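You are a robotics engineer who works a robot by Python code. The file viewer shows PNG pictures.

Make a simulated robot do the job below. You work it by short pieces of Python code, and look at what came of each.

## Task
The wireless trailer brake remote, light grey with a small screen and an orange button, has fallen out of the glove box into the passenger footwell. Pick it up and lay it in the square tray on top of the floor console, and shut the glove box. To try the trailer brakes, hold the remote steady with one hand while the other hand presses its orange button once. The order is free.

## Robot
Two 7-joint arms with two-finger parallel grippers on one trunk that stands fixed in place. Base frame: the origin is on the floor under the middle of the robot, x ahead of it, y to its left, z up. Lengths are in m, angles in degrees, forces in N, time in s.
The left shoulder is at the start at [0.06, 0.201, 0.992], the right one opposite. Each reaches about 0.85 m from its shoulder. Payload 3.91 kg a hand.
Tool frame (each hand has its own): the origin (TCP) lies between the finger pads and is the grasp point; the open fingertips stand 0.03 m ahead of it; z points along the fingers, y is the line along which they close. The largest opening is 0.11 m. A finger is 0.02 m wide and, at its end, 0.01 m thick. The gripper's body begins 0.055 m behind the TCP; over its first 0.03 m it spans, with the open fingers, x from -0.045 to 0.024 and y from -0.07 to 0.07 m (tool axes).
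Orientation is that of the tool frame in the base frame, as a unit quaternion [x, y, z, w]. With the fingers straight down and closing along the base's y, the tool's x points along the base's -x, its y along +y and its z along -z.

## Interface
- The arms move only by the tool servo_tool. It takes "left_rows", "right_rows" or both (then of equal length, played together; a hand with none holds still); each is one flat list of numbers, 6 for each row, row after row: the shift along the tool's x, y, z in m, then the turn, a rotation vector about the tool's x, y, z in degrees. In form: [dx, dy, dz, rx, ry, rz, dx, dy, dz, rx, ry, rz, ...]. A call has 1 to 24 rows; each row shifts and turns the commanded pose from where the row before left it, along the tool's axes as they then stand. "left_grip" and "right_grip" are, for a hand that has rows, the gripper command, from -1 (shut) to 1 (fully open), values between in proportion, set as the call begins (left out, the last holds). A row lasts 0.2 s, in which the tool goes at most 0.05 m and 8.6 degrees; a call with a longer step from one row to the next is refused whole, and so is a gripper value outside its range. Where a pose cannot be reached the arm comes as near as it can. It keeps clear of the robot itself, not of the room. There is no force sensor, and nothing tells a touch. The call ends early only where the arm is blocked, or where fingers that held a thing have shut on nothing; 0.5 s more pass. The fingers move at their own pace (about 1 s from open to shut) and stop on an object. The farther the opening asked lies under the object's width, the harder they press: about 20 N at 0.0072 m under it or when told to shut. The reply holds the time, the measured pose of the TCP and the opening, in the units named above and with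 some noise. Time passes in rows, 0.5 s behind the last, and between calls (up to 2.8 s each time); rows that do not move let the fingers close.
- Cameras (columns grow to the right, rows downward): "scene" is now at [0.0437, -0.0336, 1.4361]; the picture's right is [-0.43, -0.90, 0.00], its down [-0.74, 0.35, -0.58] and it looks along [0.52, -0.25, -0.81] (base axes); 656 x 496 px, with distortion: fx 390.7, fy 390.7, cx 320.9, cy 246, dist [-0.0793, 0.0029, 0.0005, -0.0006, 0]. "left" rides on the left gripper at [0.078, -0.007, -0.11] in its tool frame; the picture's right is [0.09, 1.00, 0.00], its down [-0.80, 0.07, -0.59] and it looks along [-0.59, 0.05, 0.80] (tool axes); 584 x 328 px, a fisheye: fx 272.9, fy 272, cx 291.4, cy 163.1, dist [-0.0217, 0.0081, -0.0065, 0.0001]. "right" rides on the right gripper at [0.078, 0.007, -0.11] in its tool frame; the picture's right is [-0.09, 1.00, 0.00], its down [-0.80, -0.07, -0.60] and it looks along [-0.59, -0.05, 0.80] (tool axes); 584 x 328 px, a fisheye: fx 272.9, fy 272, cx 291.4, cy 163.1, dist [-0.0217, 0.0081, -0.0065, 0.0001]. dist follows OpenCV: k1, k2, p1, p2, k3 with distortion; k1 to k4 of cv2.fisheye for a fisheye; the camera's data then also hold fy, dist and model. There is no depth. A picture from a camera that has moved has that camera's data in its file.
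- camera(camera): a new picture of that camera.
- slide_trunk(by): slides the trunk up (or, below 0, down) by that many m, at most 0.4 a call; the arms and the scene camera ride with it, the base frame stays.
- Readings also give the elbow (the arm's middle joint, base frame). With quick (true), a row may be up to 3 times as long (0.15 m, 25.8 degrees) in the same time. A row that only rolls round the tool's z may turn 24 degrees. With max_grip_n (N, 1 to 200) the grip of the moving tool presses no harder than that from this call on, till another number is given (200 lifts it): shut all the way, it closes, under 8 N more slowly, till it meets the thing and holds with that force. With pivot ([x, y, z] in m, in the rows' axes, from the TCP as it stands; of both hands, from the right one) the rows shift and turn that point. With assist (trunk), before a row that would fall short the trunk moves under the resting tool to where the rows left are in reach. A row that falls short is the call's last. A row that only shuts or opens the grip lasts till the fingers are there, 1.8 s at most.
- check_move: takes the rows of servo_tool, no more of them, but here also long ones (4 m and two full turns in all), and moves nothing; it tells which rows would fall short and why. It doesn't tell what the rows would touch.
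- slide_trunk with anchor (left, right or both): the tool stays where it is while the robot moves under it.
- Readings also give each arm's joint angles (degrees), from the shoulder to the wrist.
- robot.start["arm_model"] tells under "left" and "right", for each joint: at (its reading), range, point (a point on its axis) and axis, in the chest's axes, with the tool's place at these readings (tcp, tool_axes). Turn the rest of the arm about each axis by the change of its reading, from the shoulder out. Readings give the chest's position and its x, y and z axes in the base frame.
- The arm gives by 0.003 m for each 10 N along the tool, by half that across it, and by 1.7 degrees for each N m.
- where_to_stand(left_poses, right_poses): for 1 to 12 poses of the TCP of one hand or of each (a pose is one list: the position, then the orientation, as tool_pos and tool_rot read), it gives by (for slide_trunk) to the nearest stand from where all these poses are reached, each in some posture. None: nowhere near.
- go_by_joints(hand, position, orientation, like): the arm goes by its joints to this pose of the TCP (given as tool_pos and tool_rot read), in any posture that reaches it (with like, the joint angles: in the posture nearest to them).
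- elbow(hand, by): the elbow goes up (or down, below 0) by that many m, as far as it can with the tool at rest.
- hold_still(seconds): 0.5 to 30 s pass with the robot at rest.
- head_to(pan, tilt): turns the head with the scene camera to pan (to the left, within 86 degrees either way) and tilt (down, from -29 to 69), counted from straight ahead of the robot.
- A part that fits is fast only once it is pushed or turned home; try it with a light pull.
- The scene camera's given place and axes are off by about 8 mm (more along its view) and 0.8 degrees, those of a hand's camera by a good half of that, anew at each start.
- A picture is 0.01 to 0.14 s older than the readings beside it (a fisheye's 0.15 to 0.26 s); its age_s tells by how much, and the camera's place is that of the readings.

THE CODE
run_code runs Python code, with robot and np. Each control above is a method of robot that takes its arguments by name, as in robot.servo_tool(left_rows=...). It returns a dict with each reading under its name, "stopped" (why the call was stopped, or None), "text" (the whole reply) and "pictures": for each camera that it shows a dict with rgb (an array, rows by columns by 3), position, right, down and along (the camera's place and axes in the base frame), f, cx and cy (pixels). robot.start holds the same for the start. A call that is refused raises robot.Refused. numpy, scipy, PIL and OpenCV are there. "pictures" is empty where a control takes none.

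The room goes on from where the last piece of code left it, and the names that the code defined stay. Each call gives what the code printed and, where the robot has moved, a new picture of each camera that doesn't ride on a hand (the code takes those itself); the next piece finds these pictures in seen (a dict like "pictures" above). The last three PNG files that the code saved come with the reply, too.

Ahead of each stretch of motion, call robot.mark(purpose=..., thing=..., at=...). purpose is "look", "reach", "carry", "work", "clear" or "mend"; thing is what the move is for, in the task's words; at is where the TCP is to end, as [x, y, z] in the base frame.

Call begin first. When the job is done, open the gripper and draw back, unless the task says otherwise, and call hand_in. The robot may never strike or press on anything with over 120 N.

Request:
begin()

```text
The code runs in /workdir/runs/start0.
t: 0.0
left_tool_pos: [0.4426, 0.188, 0.9735]
left_tool_rot: [0.0, 1.0, 0.0, -0.001]
left_gripper_width: 0.11
left_joint angles: [-11.7, 19.6, -0.4, 98.5, -21.2, 67.4, 20.5]
left_elbow: [0.1718, 0.2894, 1.2987]
right_tool_pos: [0.4552, -0.1398, 0.943]
right_tool_rot: [-0.001, 1.0, 0.0, -0.002]
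right_gripper_width: 0.1101
right_joint angles: [-29.0, 27.5, -17.4, 97.9, -13.3, 61.0, 20.1]
right_elbow: [0.1955, -0.2329, 1.3009]
trunk travel left (down, up): [-0.436, 0.154]
chest position: [0.0017, 0.0003, 0.9923]
chest axes: [[1.0, 0.0, -0.0018], [0.0, 1.0, -0.0002], [0.0018, 0.0002, 1.0]]
head pan, tilt: [-25.5, 54.5]
at 0 s; pictures: scene
```

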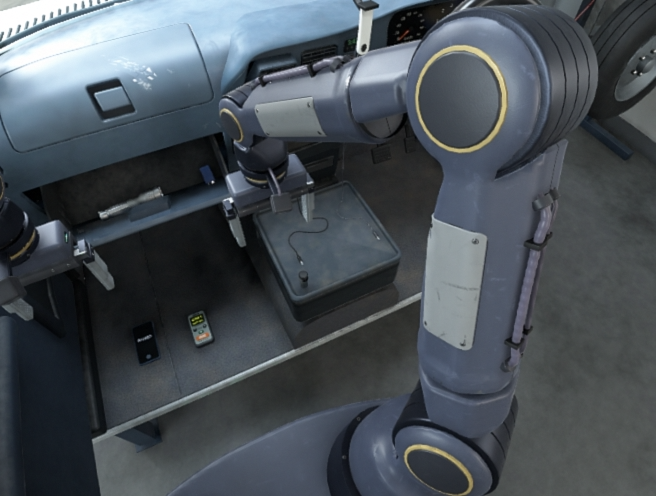

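```python
from PIL import Image
import cv2, json
print(robot.start.keys())
print(json.dumps(robot.start["arm_model"],default=str))
def save(p,name,box=None,s=2):
    im=Image.fromarray(np.asarray(p['rgb']).astype(np.uint8))
    if box: im=im.crop(box)
    im=im.resize((int(im.width*s),int(im.height*s)),Image.LANCZOS); im.save(name)
S0=robot.camera(camera='scene')['pictures']['scene']
print({k:v for k,v in S0.items() if k!='rgb'})
save(S0,'a.png',(0,100,440,460),3)
L0=robot.camera(camera='left')['pictures']['left']; R0=robot.camera(camera='right')['pictures']['right']
print({k:v for k,v in L0.items() if k!='rgb'})
save(L0,'b.png');save(R0,'c.png')
```

```text
dict_keys(['stopped', 'text', 't', 'left_tool_pos', 'left_tool_rot', 'left_gripper_width', 'left_joint angles', 'left_elbow', 'right_tool_pos', 'right_tool_rot', 'right_gripper_width', 'right_joint angles', 'right_elbow', 'trunk travel left (down, up)', 'chest position', 'chest axes', 'head pan, tilt', 'pictures', 'arm_model'])
{"left": {"at": [-11.66, 19.58, -0.37, 98.54, -21.24, 67.39, 20.5], "range": [[-129.0, 129.0], [-84.0, 118.0], [-147.0, 147.0], [2.0, 152.0], [-164.0, 164.0], [-115.0, 115.0], [-172.0, 172.0]], "point": [[0.0585, 0.1461, -0.1508], [0.0582, 0.2012, 0.0004], [0.0913, 0.2275, 0.0925], [0.1686, 0.2889, 0.3076], [0.255, 0.2566, 0.2694], [0.4387, 0.188, 0.1883], [0.4389, 0.188, 0.1183]], "axis": [[-0.0017, 0.3427, 0.9394], [0.2028, 0.92, -0.3353], [-0.3266, -0.2593, -0.9089], [0.1968, 0.9219, -0.3337], [-0.8657, 0.3232, 0.3823], [0.3502, 0.9367, 0.0011], [-0.0025, -0.0002, 1.0]], "slides": [false, false, false, false, false, false, false], "tcp": [0.4392, 0.1881, -0.0167], "tool_axes": [[-1.0, 0.0, -0.0025], [0.0, 1.0, 0.0002], [0.0025, 0.0002, -1.0]]}, "right": {"at": [-28.99, 27.49, -17.4, 97.86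, -13.26, 61.01, 20.11], "range": [[-129.0, 129.0], [-84.0, 118.0], [-147.0, 147.0], [2.0, 152.0], [-164.0, 164.0], [-115.0, 115.0], [-172.0, 172.0]], "point": [[0.0585, -0.1464, -0.1509], [0.0582, -0.2016, 0.0003], [0.099, -0.2111, 0.0926], [0.1941, -0.2334, 0.3081], [0.2763, -0.2034, 0.26], [0.4508, -0.1395, 0.1576], [0.451, -0.1395, 0.0876]], "axis": [[0.0017, 0.3431, -0.9393], [-0.4852, 0.8216, 0.2992], [0.4021, -0.0942, 0.9107], [-0.2308, 0.9521, 0.2004], [0.8227, 0.301, -0.4824], [-0.3438, 0.939, -0.0005], [0.0026, 0.0004, -1.0]], "slides": [false, false, false, false, false, false, false], "tcp": [0.4513, -0.1394, -0.0474], "tool_axes": [[-1.0, 0.0001, -0.0026], [0.0001, 1.0, 0.0004], [0.0026, 0.0004, -1.0]]}}
{'position': array([ 0.0437, -0.0336,  1.4361]), 'right': array([-4.299e-01, -9.029e-01,  9.000e-04]), 'down': array([-0.7356,  0.3497, -0.5801]), 'along': array([ 0.5235, -0.2501, -0.8145]), 'f': 390.7, 'cx': 320.9, 'cy': 246.0, 'fy': 390.7, 'dist': array([-0.0793,  0.0029,  0.0005, -0.0006,  0.    ]), 'model': 'radial', 'age_s': 0.032}
{'position': array([0.3646, 0.1824, 1.0822]), 'right': array([-8.680e-02,  9.962e-01, -2.000e-04]), 'down': array([0.8015, 0.07  , 0.5938]), 'along': array([ 0.5916,  0.0513, -0.8045]), 'f': 272.9, 'cx': 291.4, 'cy': 163.1, 'fy': 272.0, 'dist': array([-0.0217,  0.0081, -0.0065,  0.0001]), 'model': 'fisheye', 'age_s': 0.183}
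at 0 s; pictures: a.png, b.png, c.png
```

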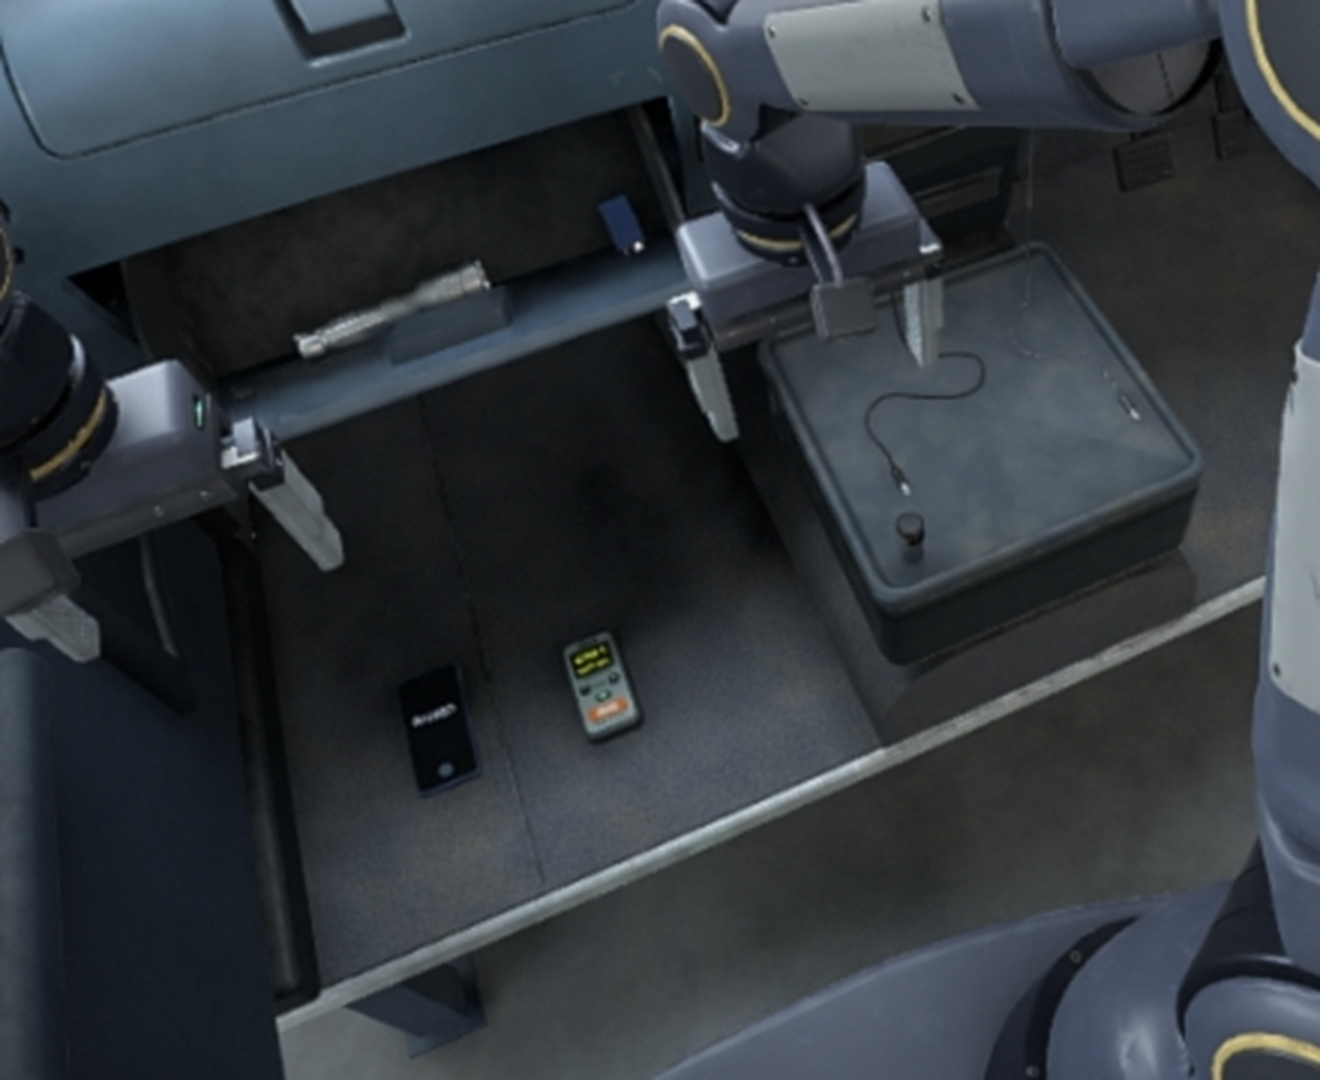

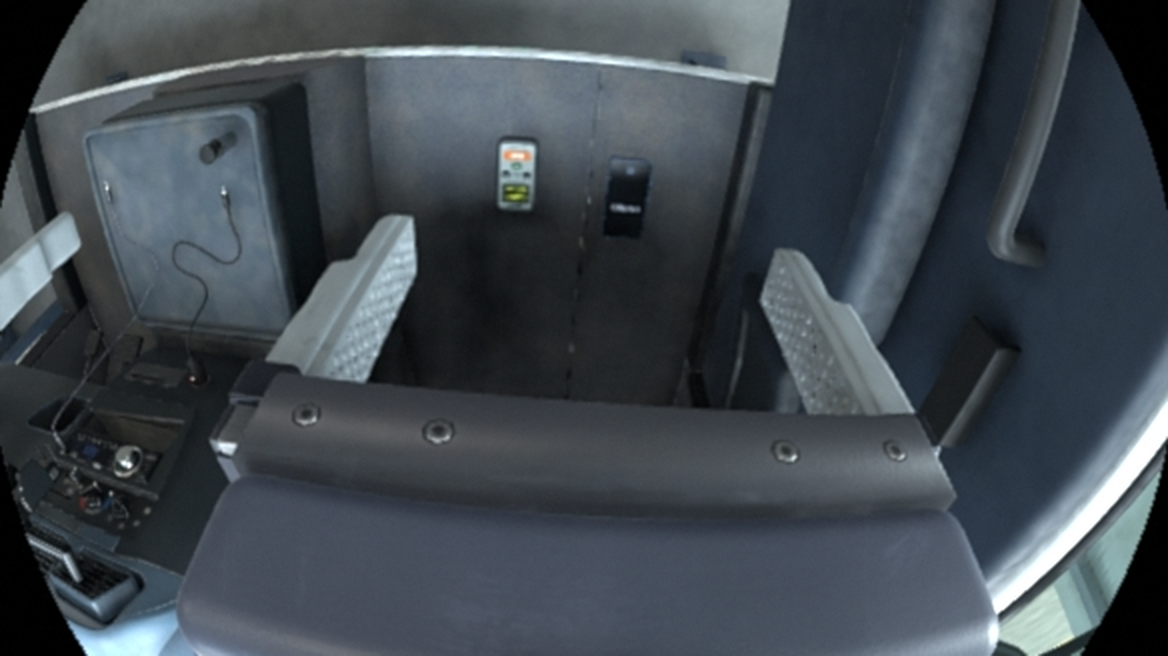

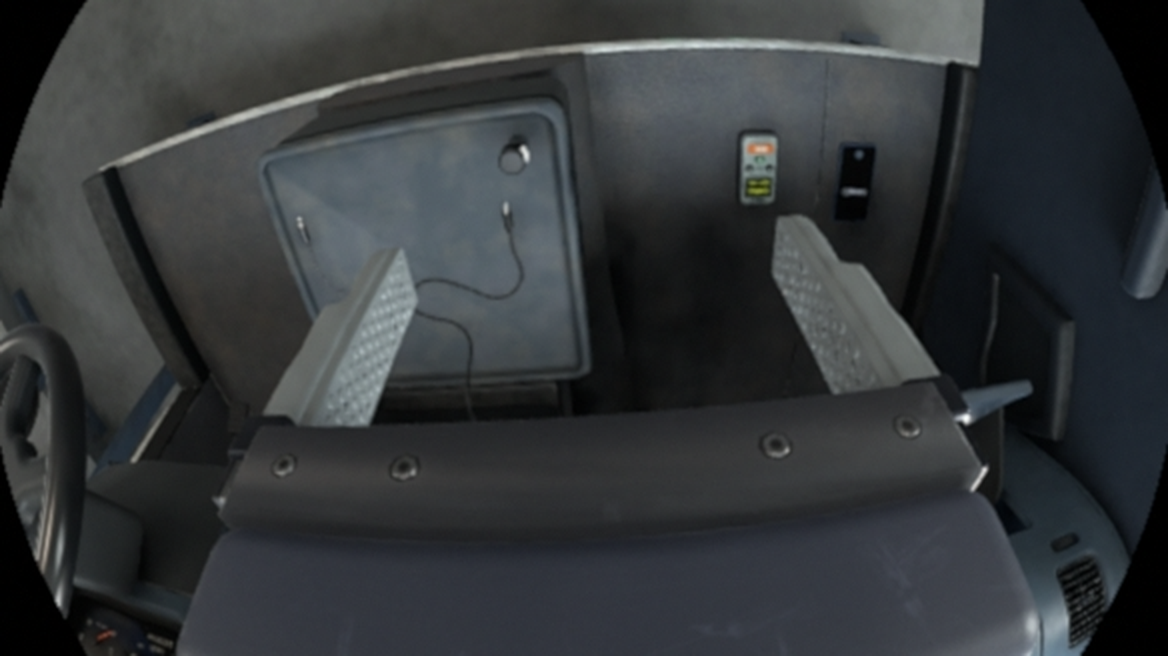

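```python
from scipy.spatial.transform import Rotation as Rot
from PIL import ImageDraw
def ray(p,u,v):
    K=np.array([[p['f'],0,p['cx']],[0,p.get('fy',p['f']),p['cy']],[0,0,1.]])
    pt=np.array([[[u,v]]],float)
    if p.get('model')=='fisheye': n=cv2.fisheye.undistortPoints(pt,K,np.array(p['dist'],float).reshape(4,1))[0,0]
    else: n=cv2.undistortPoints(pt,K,np.array(p['dist'],float))[0,0]
    d=n[0]*np.array(p['right'])+n[1]*np.array(p['down'])+np.array(p['along'])
    return np.array(p['position']),d/np.linalg.norm(d)
def proj(p,X):
    X=np.atleast_2d(np.array(X,float))-p['position']
    c=np.stack([X@p['right'],X@p['down'],X@p['along']],1)
    d=p['dist']
    if p.get('model')=='fisheye':
        r=np.hypot(c[:,0],c[:,1]);th=np.arctan2(r,c[:,2]);td=th*(1+d[0]*th**2+d[1]*th**4+d[2]*th**6+d[3]*th**8)
        x=c[:,0]/r*td;y=c[:,1]/r*td
    else:
        a=c[:,0]/c[:,2];b=c[:,1]/c[:,2];r2=a*a+b*b;k=1+d[0]*r2+d[1]*r2**2+d[4]*r2**3
        x=a*k+2*d[2]*a*b+d[3]*(r2+2*a*a);y=b*k+d[2]*(r2+2*b*b)+2*d[3]*a*b
    return np.stack([p['f']*x+p['cx'],p.get('fy',p['f'])*y+p['cy']],1)
def tri(*obs):
    A=np.zeros((3,3));b=np.zeros(3);rs=[]
    for p,u,v in obs:
        o,d=ray(p,u,v);M=np.eye(3)-np.outer(d,d);A+=M;b+=M@o;rs.append((o,M))
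    X=np.linalg.solve(A,b)
    return X.round(4),[round(float(np.linalg.norm(M@(X-o))),4) for o,M in rs]
def onz(p,u,v,z):
    o,d=ray(p,u,v);return (o+d*(z-o[2])/d[2]).round(4)
def crop(p,box,s,grid=10,gamma=1.0,pts=None):
    a=np.asarray(p['rgb']).astype(float)/255
    im=Image.fromarray((a**gamma*255).astype(np.uint8)).crop(box)
    im=im.resize((int(im.width*s),int(im.height*s)),Image.BICUBIC);d=ImageDraw.Draw(im)
    for x in range((box[0]//grid+1)*grid,box[2],grid):
        X=(x-box[0]+.5)*s;d.line([X,0,X,8],fill='yellow');d.text((X+2,8),str(x),fill='yellow')
        for y in range((box[1]//grid+1)*grid,box[3],grid):
            Y=(y-box[1]+.5)*s;d.point([X,Y],fill='yellow');d.point([X+1,Y],fill='yellow')
    for y in range((box[1]//grid+1)*grid,box[3],grid):
        Y=(y-box[1]+.5)*s;d.line([0,Y,8,Y],fill='yellow');d.text((10,Y-5),str(y),fill='yellow')
    if pts is not None:
        for u,v in proj(p,pts):
            X=(u-box[0]+.5)*s;Y=(v-box[1]+.5)*s;d.ellipse([X-3,Y-3,X+3,Y+3],outline='red')
    return im
def row(ims,name):
    W=sum(i.width for i in ims);H=max(i.height for i in ims);o=Image.new('RGB',(W,H));x=0
    for i in ims:o.paste(i,(x,0));x+=i.width
    o.save(name)
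row([crop(S0,(178,302,226,356),10),crop(L0,(236,60,282,114),10),crop(R0,(356,57,402,111),10)],'a.png')
crop(S0,(240,165,420,335),6,gamma=.7).save('b.png')
crop(S0,(10,120,260,280),5,gamma=.6).save('c.png')
```

```text
at 0 s; pictures: a.png, b.png, c.png
```

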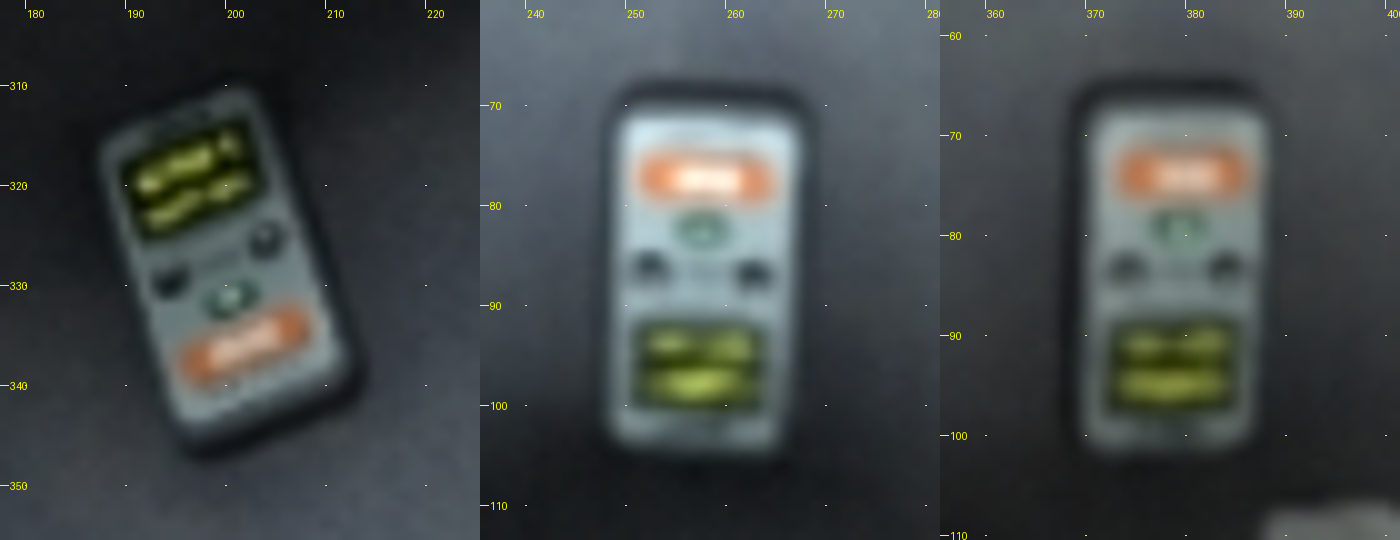

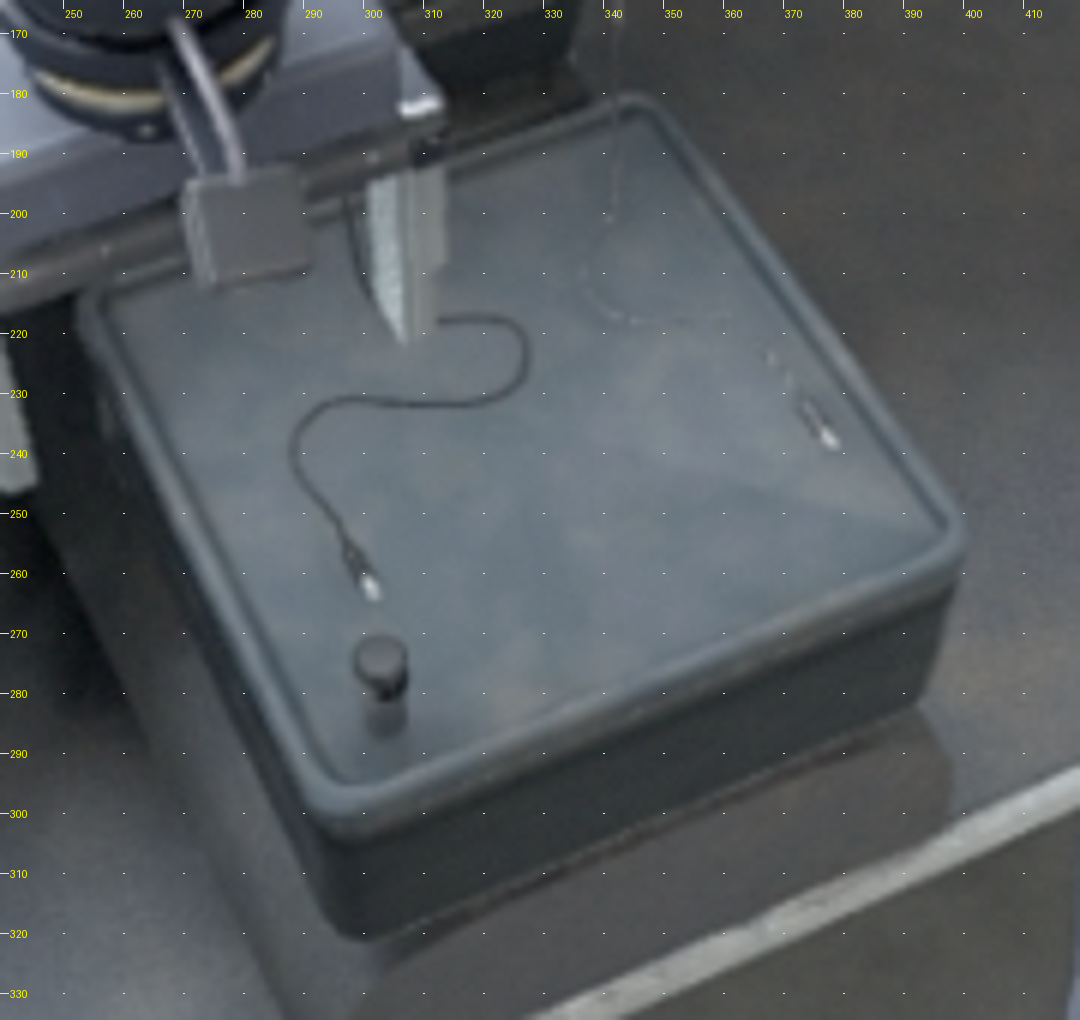

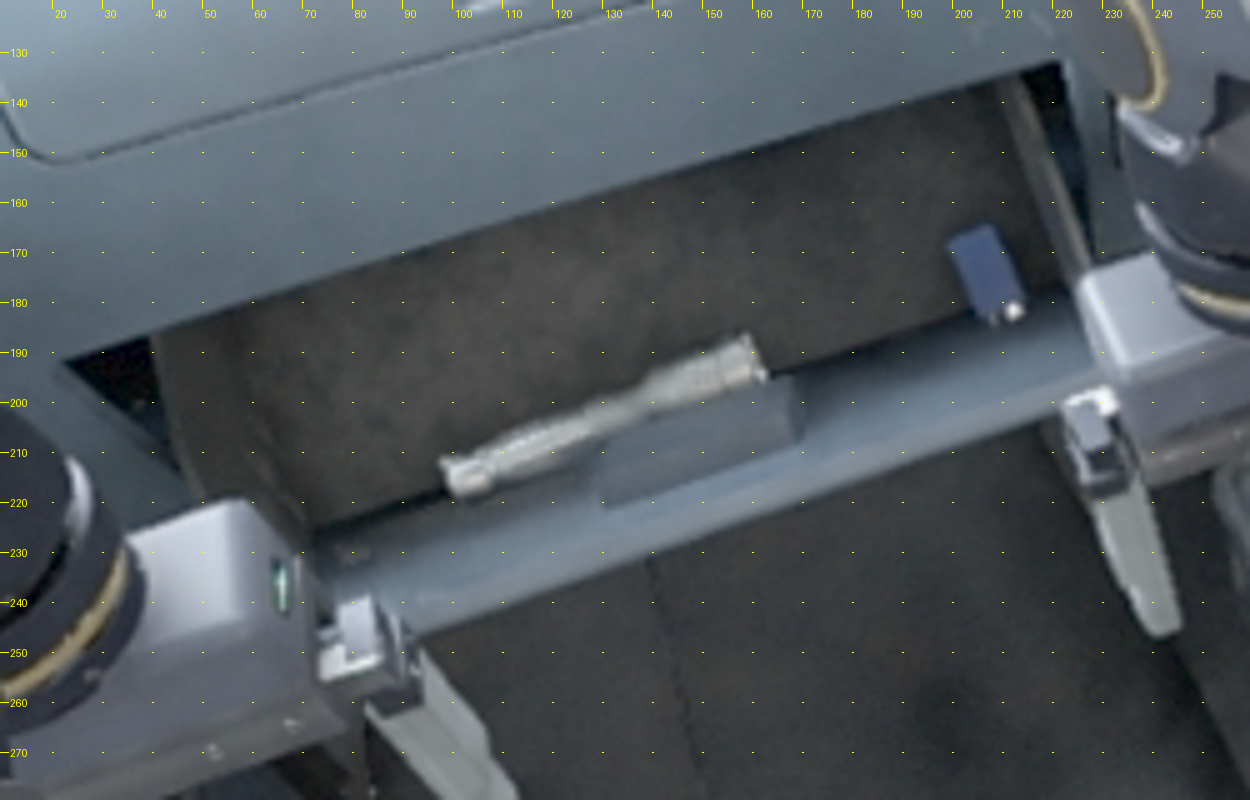

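```python
print('orange',tri((S0,202,335.8),(L0,258.1,77.2),(R0,379.7,73.8)))
print('green',tri((S0,200.5,331.2),(L0,257.7,82.3),(R0,379.3,79.2)))
print('b left',tri((S0,194.3,329.6),(L0,262.8,87),(R0,384.1,83.3)))
print('b right',tri((S0,204.1,325.5),(L0,252.4,86.3),(R0,374.2,83.3)))
print('screen',tri((S0,196.7,319.3),(L0,257.2,96),(R0,378.7,93)))
print('plug',tri((S0,301.2,262.5),(L0,112,96),(R0,253,103.5)))
print('plug2',tri((S0,377.5,237.5),(L0,53.5,93.5),(R0,150,110.5)))
print('knob',tri((S0,302.7,274.5),(L0,103.5,76.5),(R0,256,78.5)))
crop(L0,(20,20,200,200),6,gamma=.7).save('a.png')
crop(R0,(110,20,320,210),6,gamma=.7).save('b.png')
crop(R0,(440,140,584,328),6,gamma=.6).save('c.png')
```

```text
orange (array([0.6277, 0.1032, 0.2987]), [0.0068, 0.0029, 0.0044])
green (array([0.6446, 0.1029, 0.2988]), [0.0065, 0.0026, 0.0042])
b left (array([0.6585, 0.1191, 0.2987]), [0.0064, 0.003, 0.004])
b right (array([0.658 , 0.0871, 0.2995]), [0.0065, 0.0029, 0.0041])
screen (array([0.6896, 0.1029, 0.2993]), [0.0068, 0.0029, 0.0043])
plug (array([ 0.5891, -0.2312,  0.5518]), [0.0041, 0.002, 0.0038])
plug2 (array([ 0.5753, -0.4667,  0.5451]), [0.0013, 0.0004, 0.0009])
knob (array([ 0.5223, -0.2088,  0.6004]), [0.0029, 0.0006, 0.0029])
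at 0 s; pictures: a.png, b.png, c.png
```

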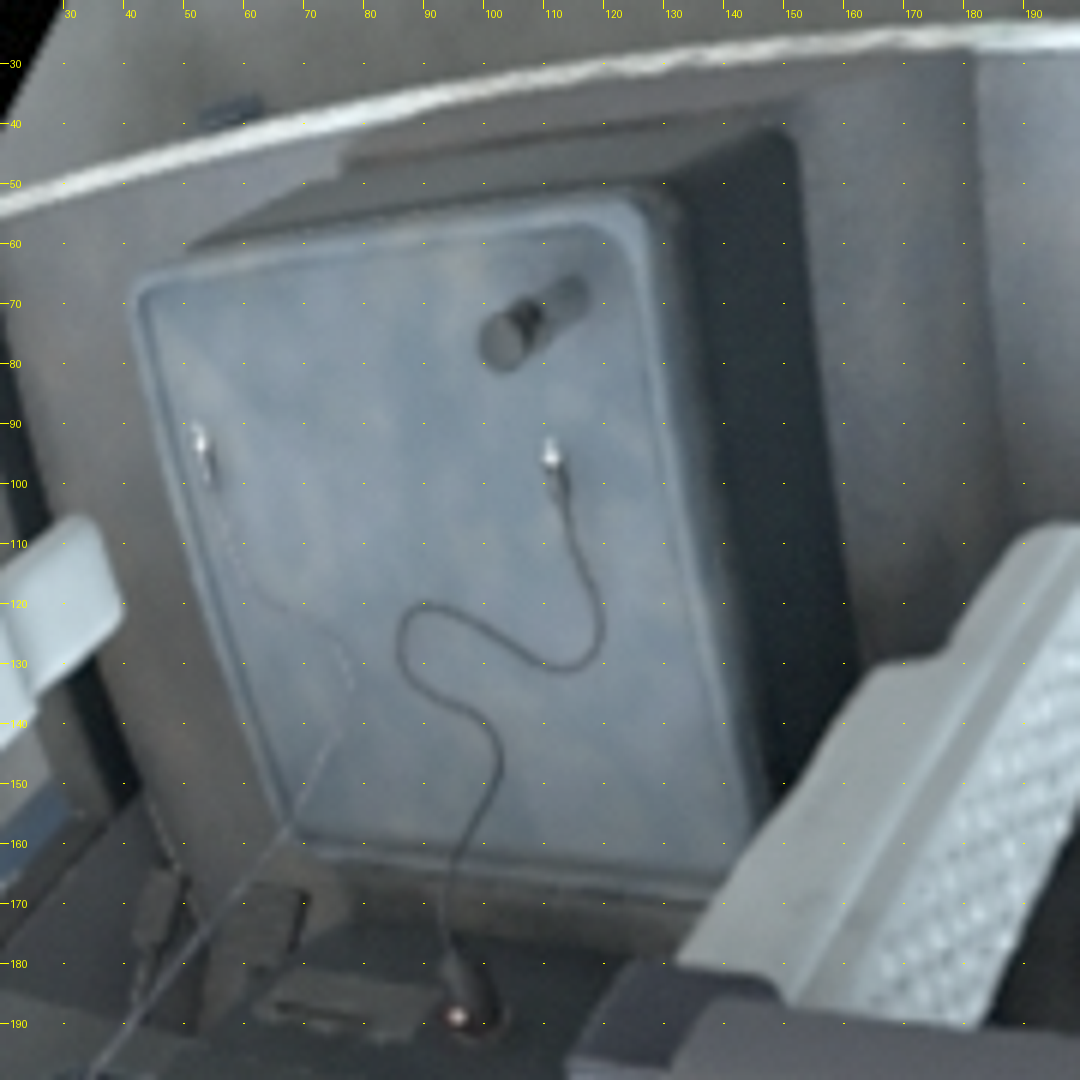

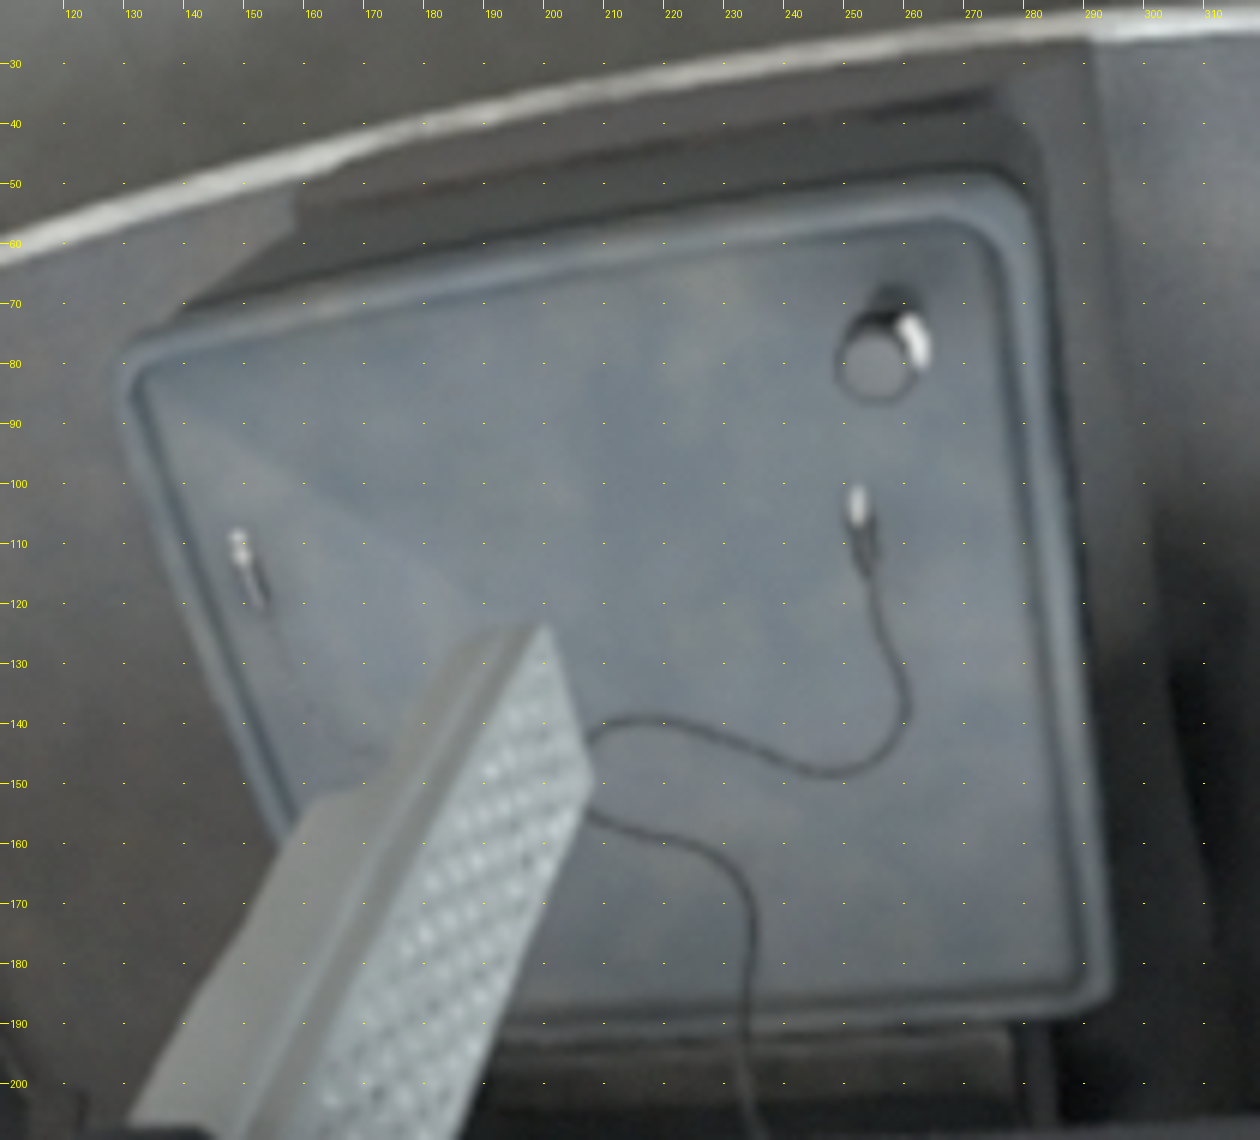

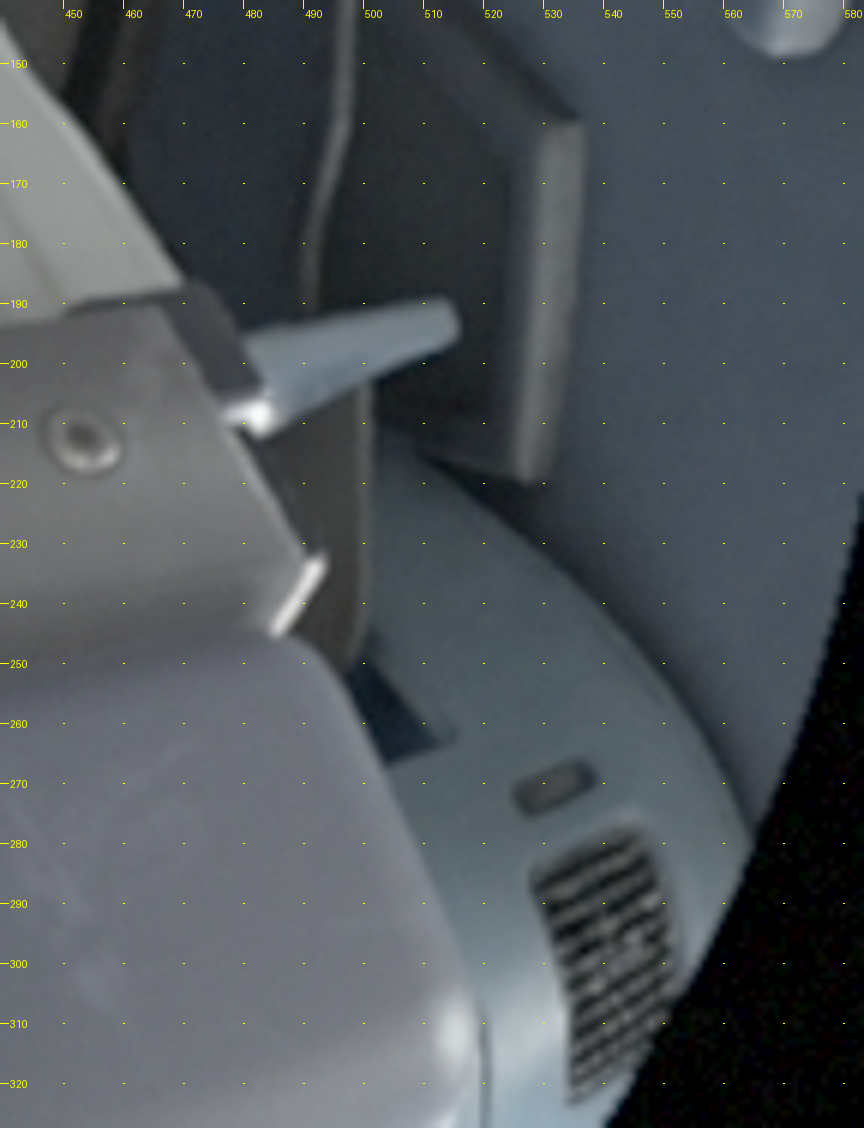

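```python
print('opening TL',tri((S0,22,192),(R0,515,262.5)))
def plane_ray(p,a,b,q,c):
    o,d1=ray(p,*a);_,d2=ray(p,*b);n=np.cross(d1,d2);o2,d=ray(q,*c);return (o2+d*((o-o2)@n)/(d@n)).round(4), n/np.linalg.norm(n)
print('lid edge',plane_ray(S0,(95,246),(220,204),R0,(513,189)))
def onx(p,u,v,x):
    o,d=ray(p,u,v);return (o+d*(x-o[0])/d[0]).round(4)
for nm,s,l,r in [('nl',(294,299),(126,54),(277,52)),('nr',(399,254),(42,66),(130,79)),('fl',(254,213),None,(292,186)),('fr',(345,181),(68,160),None)]:
    print(nm,tri(*[(p,*x) for p,x in ((S0,s),(L0,l),(R0,r)) if x]))
print('floor edge',onz(S0,95,440,.28),onz(S0,293,352,.28),onz(S0,420,297,.28), onz(S0,105,430,.28),onz(S0,85,290,.28))
print('phone',tri((S0,146,343),(L0,313.5,98),(R0,427.5,90.5)))
for c in [(187,315),(202.5,310),(212.5,338.5),(196,344.5)]: print(onz(S0,*c,.299))
for c in [(249,70.5),(267.5,71.5),(265.5,104.5),(248,104)]: print(onz(L0,*c,.299))
for c in [(370.3,67),(388.5,67),(386.5,101.5),(369.5,101.5)]: print(onz(R0,*c,.299))
def Q(pitch=0,yaw=0,roll=0,spin=0):
    # pitch>0 : fingers tilt forward(+x) from straight down
    return Rot.from_euler('z',yaw,degrees=True)*Rot.from_euler('x',roll,degrees=True)*Rot.from_euler('y',-pitch,degrees=True)*Rot.from_quat([0,1,0,0])*Rot.from_euler('z',spin,degrees=True)
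print(Q(30).as_matrix().round(2))
for pt in (0,15,30,45,60):
    pose=[[0.67,0.103,0.305,*Q(pt).as_quat()]]
    print(pt,robot.where_to_stand(left_poses=pose)['text'],'|',robot.where_to_stand(right_poses=pose)['text'])
```

```text
opening TL (array([0.8258, 0.3061, 0.854 ]), [0.0023, 0.0023])
lid edge (array([0.6556, 0.2272, 0.7964]), array([-0.7244523 ,  0.00919332, -0.68926363]))
nl (array([ 0.4886, -0.1692,  0.5567]), [0.0027, 0.0013, 0.0017])
nr (array([ 0.4893, -0.4838,  0.5567]), [0.0033, 0.0044, 0.0014])
fl (array([ 0.7119, -0.1598,  0.6656]), [0.0033, 0.0033])
fr (array([ 0.7912, -0.4734,  0.569 ]), [0.0009, 0.0009])
floor edge [0.4585 0.4634 0.28  ] [ 0.4639 -0.1404  0.28  ] [ 0.4553 -0.5981  0.28  ] [0.4742 0.4321 0.28  ] [0.9685 0.4283 0.28  ]
phone (array([0.6852, 0.2751, 0.2902]), [0.0102, 0.0052, 0.0051])
[0.7137 0.1215 0.299 ]
[0.7097 0.0709 0.299 ]
[0.6019 0.0696 0.299 ]
[0.6045 0.1216 0.299 ]
[0.6098 0.0771 0.299 ]
[0.6099 0.1325 0.299 ]
[0.7196 0.1317 0.299 ]
[0.7215 0.0763 0.299 ]
[0.6066 0.0779 0.299 ]
[0.607  0.1346 0.299 ]
[0.7206 0.1351 0.299 ]
[0.7187 0.0791 0.299 ]
[[-0.87  0.    0.5 ]
 [ 0.    1.    0.  ]
 [-0.5   0.   -0.87]]
0 by: None | by: None
15 by: -0.4 | by: None
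30 by: -0.4 | by: -0.4
45 by: -0.4 | by: -0.4
60 by: -0.4 | by: -0.4
at 0 s; pictures: scene
```

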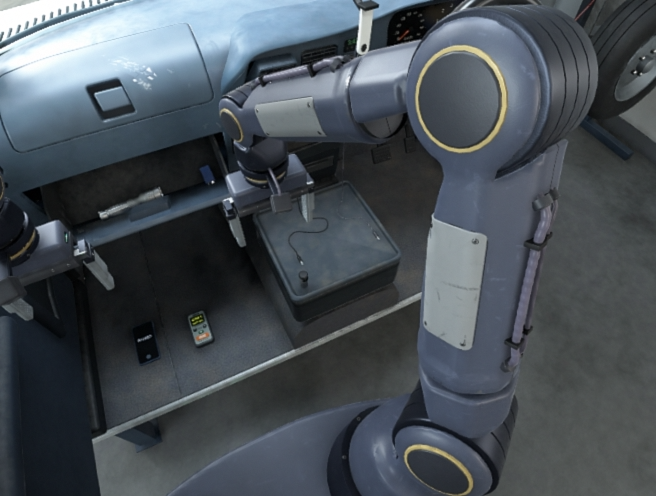

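```python
robot.mark(purpose="look",thing="glove box and passenger footwell",at=[0.4426,0.188,0.9735])
r=robot.head_to(pan=-2,tilt=39)
print(r['text'])
S1=robot.camera(camera='scene')['pictures']['scene']
print({k:v for k,v in S1.items() if k!='rgb'})
crop(S1,(0,0,656,496),2,grid=50,gamma=.7).save('a.png')
```

```text
t: 1.3
left_tool_pos: [0.4423, 0.1877, 0.9738]
left_tool_rot: [0.0, 1.0, 0.0, -0.001]
left_gripper_width: 0.11
left_joint angles: [-11.7, 19.6, -0.3, 98.5, -21.2, 67.5, 20.5]
left_elbow: [0.1718, 0.2894, 1.2987]
right_tool_pos: [0.4549, -0.1401, 0.9434]
right_tool_rot: [-0.001, 1.0, 0.0, -0.002]
right_gripper_width: 0.1101
right_joint angles: [-29.0, 27.4, -17.4, 97.9, -13.3, 61.1, 20.1]
right_elbow: [0.1955, -0.2329, 1.3009]
trunk travel left (down, up): [-0.436, 0.154]
chest position: [0.0017, 0.0003, 0.9923]
chest axes: [[1.0, 0.0, -0.0018], [0.0, 1.0, -0.0002], [0.0018, 0.0002, 1.0]]
head pan, tilt: [-2.1, 39.0]
{'position': array([ 0.0664, -0.0031,  1.4595]), 'right': array([-3.610e-02, -9.993e-01,  3.000e-04]), 'down': array([-0.6299,  0.0225, -0.7763]), 'along': array([ 0.7758, -0.0282, -0.6303]), 'f': 390.7, 'cx': 320.9, 'cy': 246.0, 'fy': 390.7, 'dist': array([-0.0793,  0.0029,  0.0005, -0.0006,  0.    ]), 'model': 'radial', 'age_s': 0.036}
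at 1 s; pictures: scene, a.png
```

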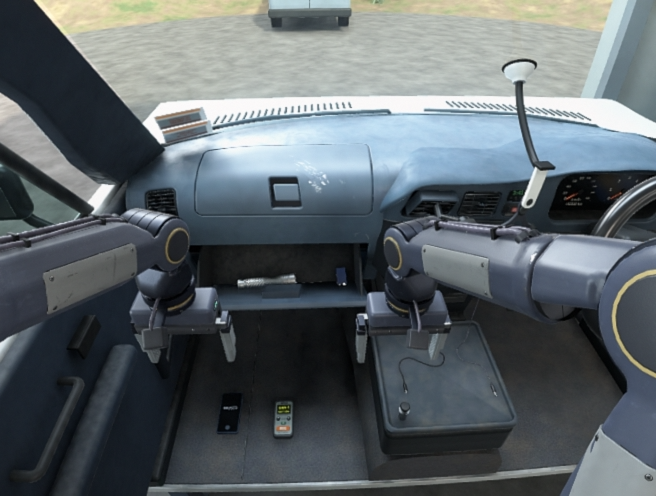

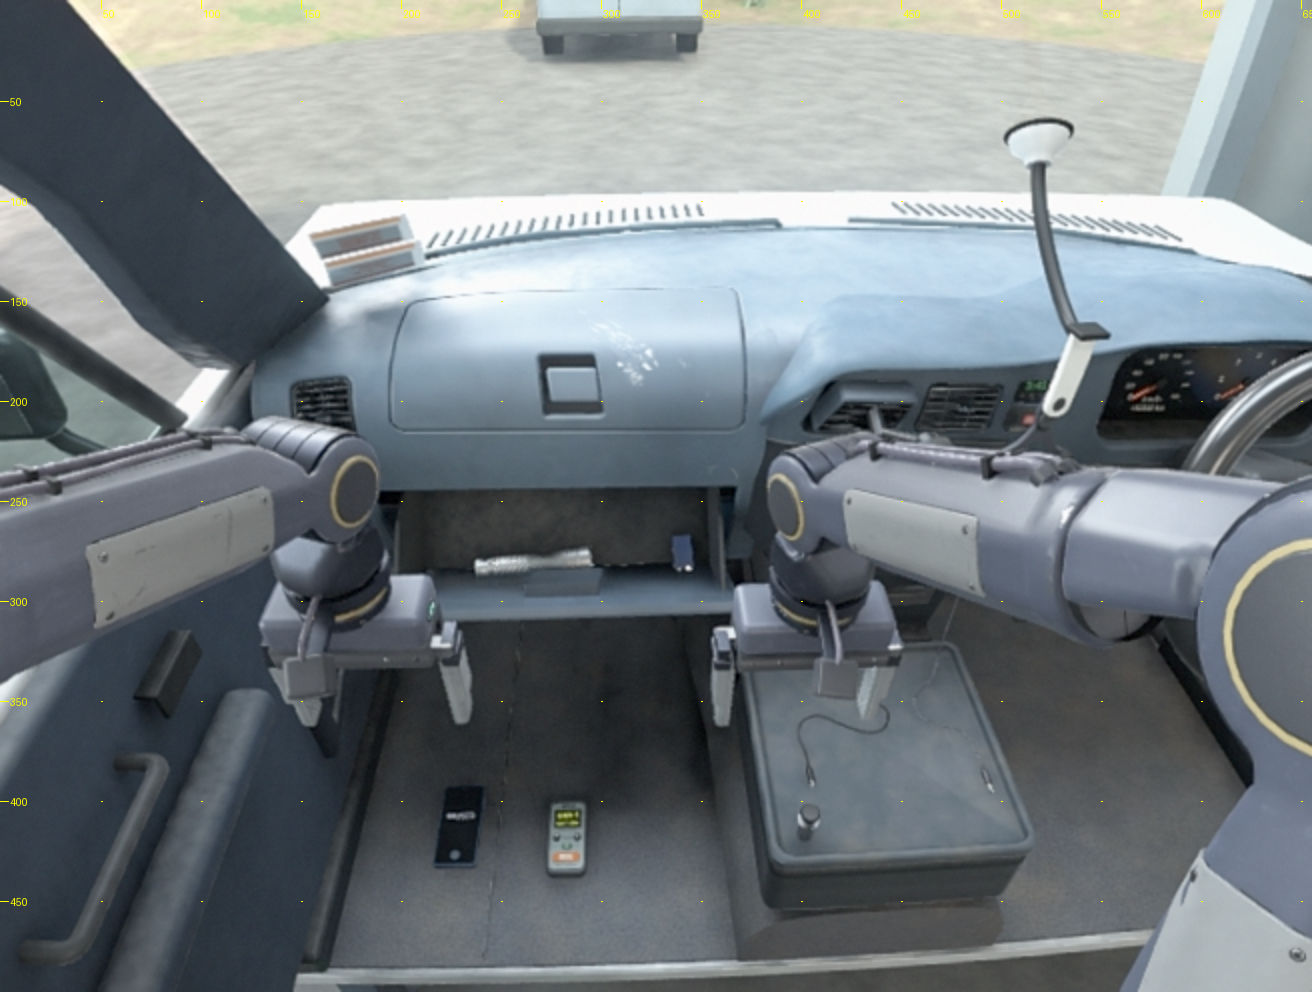

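```python
print('handle front bend',tri((S1,79,383),(L0,499,122),(R0,571,143)))
print('door latch top near',tri((S1,68,347),(L0,508,175)))
print('door latch low near',tri((S1,84,358),(L0,488,160)))
print('armrest front',tri((S1,127,347),(L0,437,168)))
print('pocket',tri((S1,166,378),(L0,373,155),(R0,498,137)))
def ony(p,u,v,y):
    o,d=ray(p,u,v);return (o+d*(y-o[1])/d[1]).round(4)
print('lid left end',tri((R0,513,189),(S1,183,311)))
print('armrest',[ony(S1,*c,.40) for c in [(137,355),(85,495)]],[ony(L0,*c,.40) for c in [(422,135),(455,0)]])
def boxpts(x0,x1,y0,y1,z0,z1): return np.array([[x,y,z] for x in(x0,x1) for y in (y0,y1) for z in (z0,z1)])
def drawboxes(p,box,s,boxes,gamma=.7):
    im=crop(p,box,s,gamma=gamma);d=ImageDraw.Draw(im)
    for B,col in boxes:
        uv=(proj(p,B)-np.array(box[:2])+.5)*s
        for i in range(8):
            for k in (1,2,4):
                if not i&k: d.line([*uv[i],*uv[i|k]],fill=col)
    return im
def pose(r,h): return np.array(r[h+'_tool_pos']),Rot.from_quat(r[h+'_tool_rot'])
def gboxes(w):
    return [(-.045,.024,-.07,.07,-.085,-.055),(-.032,.032,-.065,.065,-.12,-.085),(.06,.095,-.02,.02,-.13,-.10),(-.01,.01,w/2,w/2+.01,-.055,.03),(-.01,.01,-w/2-.01,-w/2,-.055,.03),(-.042,.042,-.042,.042,-.24,-.12)]
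def wb(P,R,w): return [(R.apply(boxpts(*b))+P,c) for b,c in zip(gboxes(w),['red','lime','cyan','orange','orange','white'])]
drawboxes(S1,(350,210,480,380),7,wb(*pose(r,'right'),.11)).save('a.png')
drawboxes(S1,(110,200,250,380),7,wb(*pose(r,'left'),.11)).save('b.png')
crop(S1,(180,225,390,325),6,gamma=.55).save('c.png')
```

```text
handle front bend (array([0.5402, 0.5051, 0.7404]), [0.0235, 0.0648, 0.0747])
door latch top near (array([0.4853, 0.4271, 0.9071]), [0.003, 0.003])
door latch low near (array([0.4804, 0.405 , 0.8851]), [0.0053, 0.0053])
armrest front (array([0.4742, 0.3117, 0.9209]), [0.003, 0.003])
pocket (array([0.7037, 0.4099, 0.529 ]), [0.0374, 0.0214, 0.0168])
lid left end (array([0.7216, 0.3147, 0.7326]), [0.0023, 0.0023])
armrest [array([0.604 , 0.4   , 0.7125]), array([0.3018, 0.4   , 0.7205])] [array([0.5399, 0.4   , 0.7466]), array([0.3276, 0.4   , 0.7359])]
at 1 s; pictures: a.png, b.png, c.png
```

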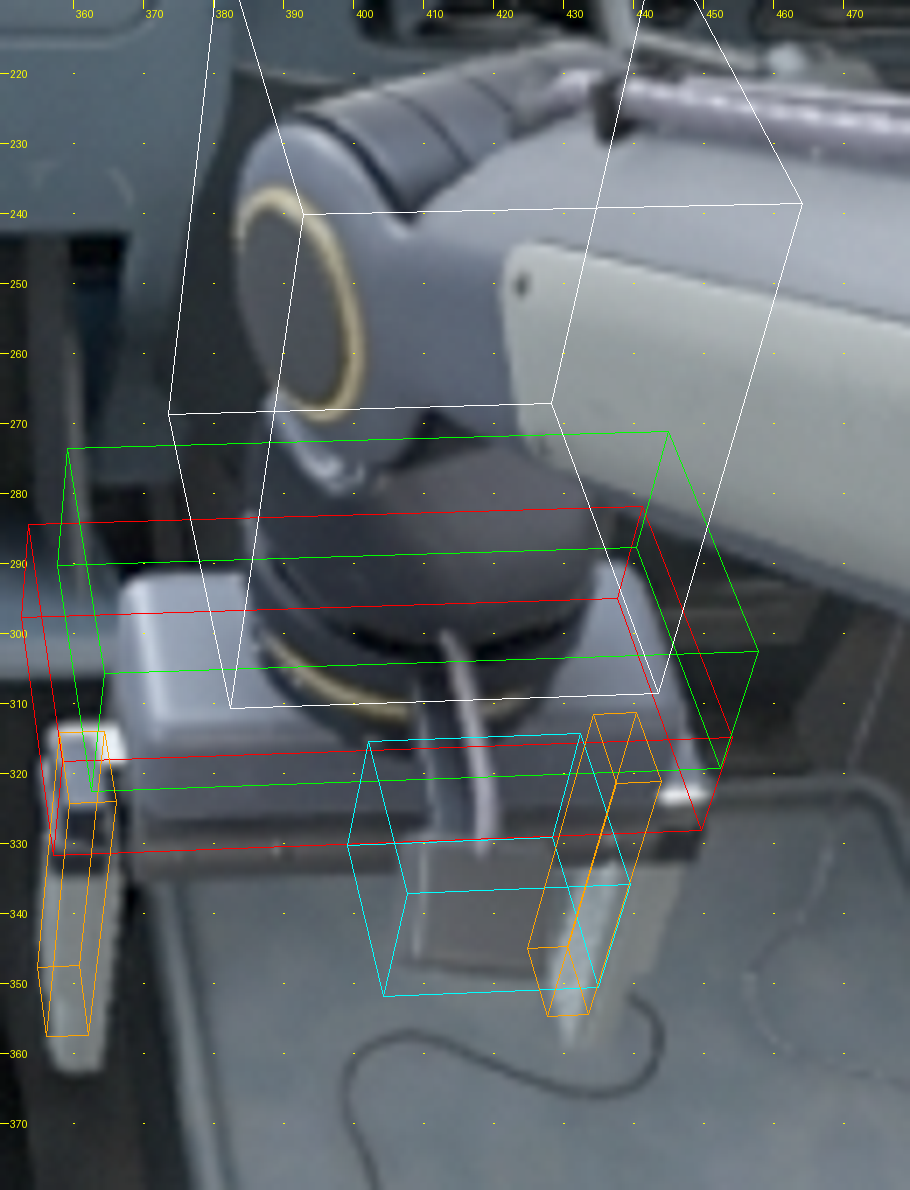

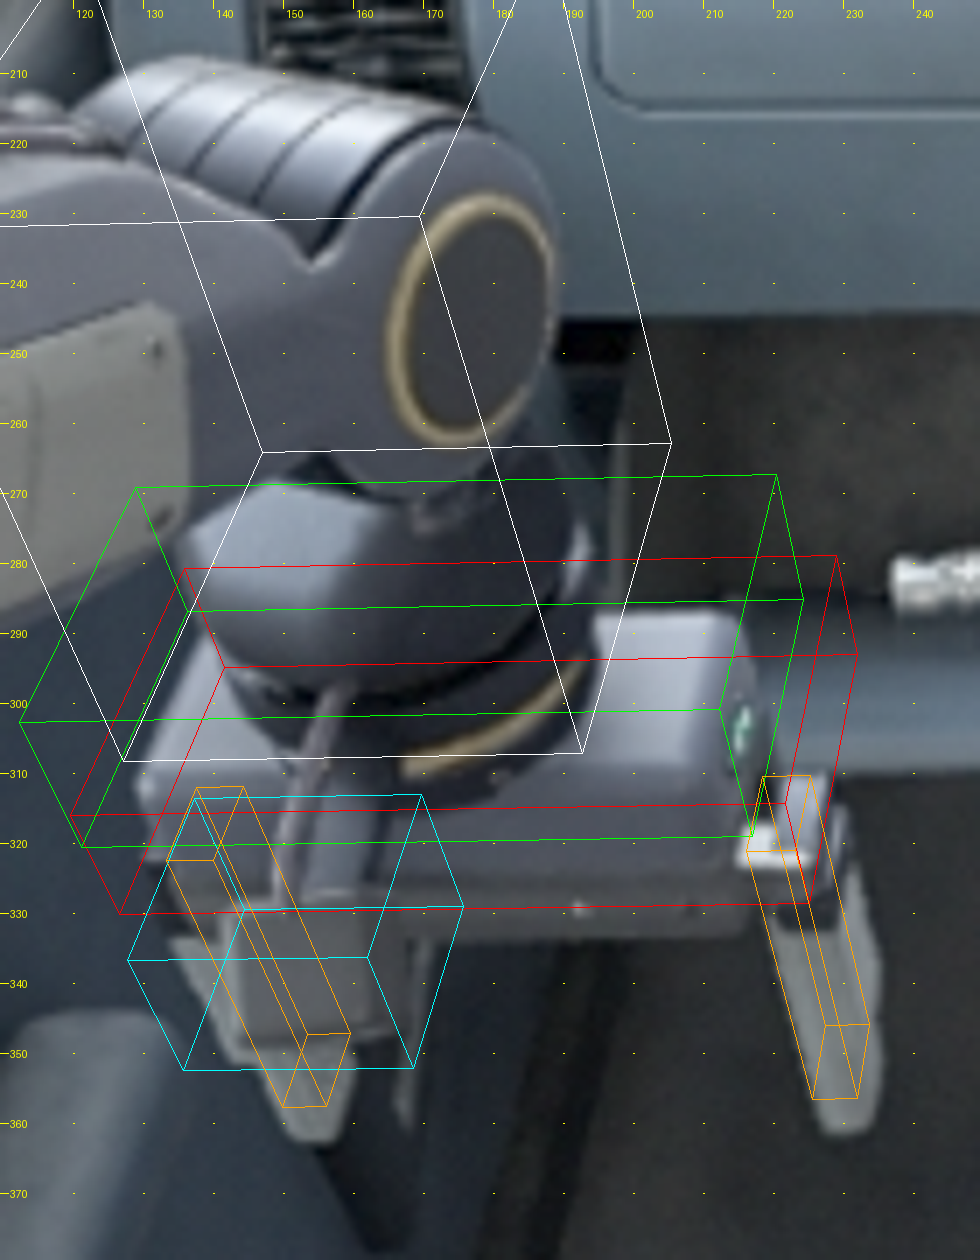

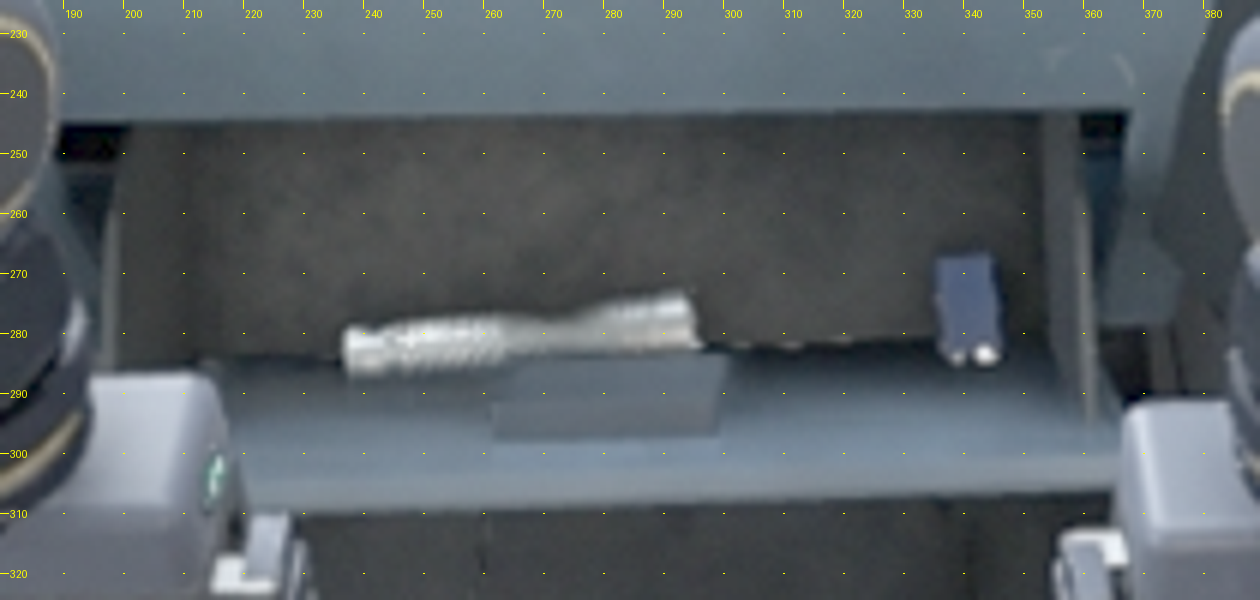

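```python
print('handle front bend',tri((S1,79,383),(L0,499,122)))
print('armrest front',tri((S1,127,347),(R0,571,146)), tri((L0,437,168),(R0,571,146)))
AM=robot.start['arm_model']
def fk(h,q,chest):
    m=AM[h];R=np.eye(3);t=np.zeros(3);pts=[]
    for i in range(7):
        p=np.array(m['point'][i]);a=np.array(m['axis'][i]);a=a/np.linalg.norm(a)
        pts.append(R@p+t)
        Ri=Rot.from_rotvec(a*np.radians(q[i]-m['at'][i])).as_matrix()
        t=R@(p-Ri@p)+t;R=R@Ri
    T=np.array(m['tool_axes']).T
    return np.array(pts)+chest,R@np.array(m['tcp'])+t+chest,Rot.from_matrix(R@T)
def mkrows(P0,R0,way):
    rows=[];P,R=np.array(P0),R0
    for Pn,Rn in way:
        rows+= list(R.inv().apply(np.array(Pn)-P))+list((R.inv()*Rn).as_rotvec(degrees=True));P,R=np.array(Pn),Rn
    return [float(x) for x in rows]
def ease(n,k=0.5):
    s=np.arange(1,n+1)/n;return (1-k)*s+k*(3*s*s-2*s**3)
def line(P0,Ra,P1,Rb,n,ctrl=None,k=0.5):
    P0=np.array(P0,float);P1=np.array(P1,float);rv=(Ra.inv()*Rb).as_rotvec();out=[]
    for s in ease(n,k):
        P=P0+(P1-P0)*s if ctrl is None else (1-s)**2*P0+2*s*(1-s)*np.array(ctrl)+s*s*P1
        out.append((P,Ra*Rot.from_rotvec(rv*s)))
    return out
st=r
Pl,Rl=pose(st,'left');Pr,Rr=pose(st,'right')
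c=robot.check_move(left_rows=mkrows(Pl,Rl,line(Pl,Rl,[0.60,0.19,1.10],Q(95),16)))
print(c)
```

```text
handle front bend (array([0.4368, 0.4017, 0.8761]), [0.007, 0.007])
armrest front (array([0.5788, 0.3917, 0.7826]), [0.0037, 0.0037]) (array([0.6026, 0.4542, 0.7504]), [0.0043, 0.0043])
{'stopped': None, 'text': 'every row is in reach', 'every row is in reach': '', 'pictures': {}}
at 1 s; pictures: scene
```

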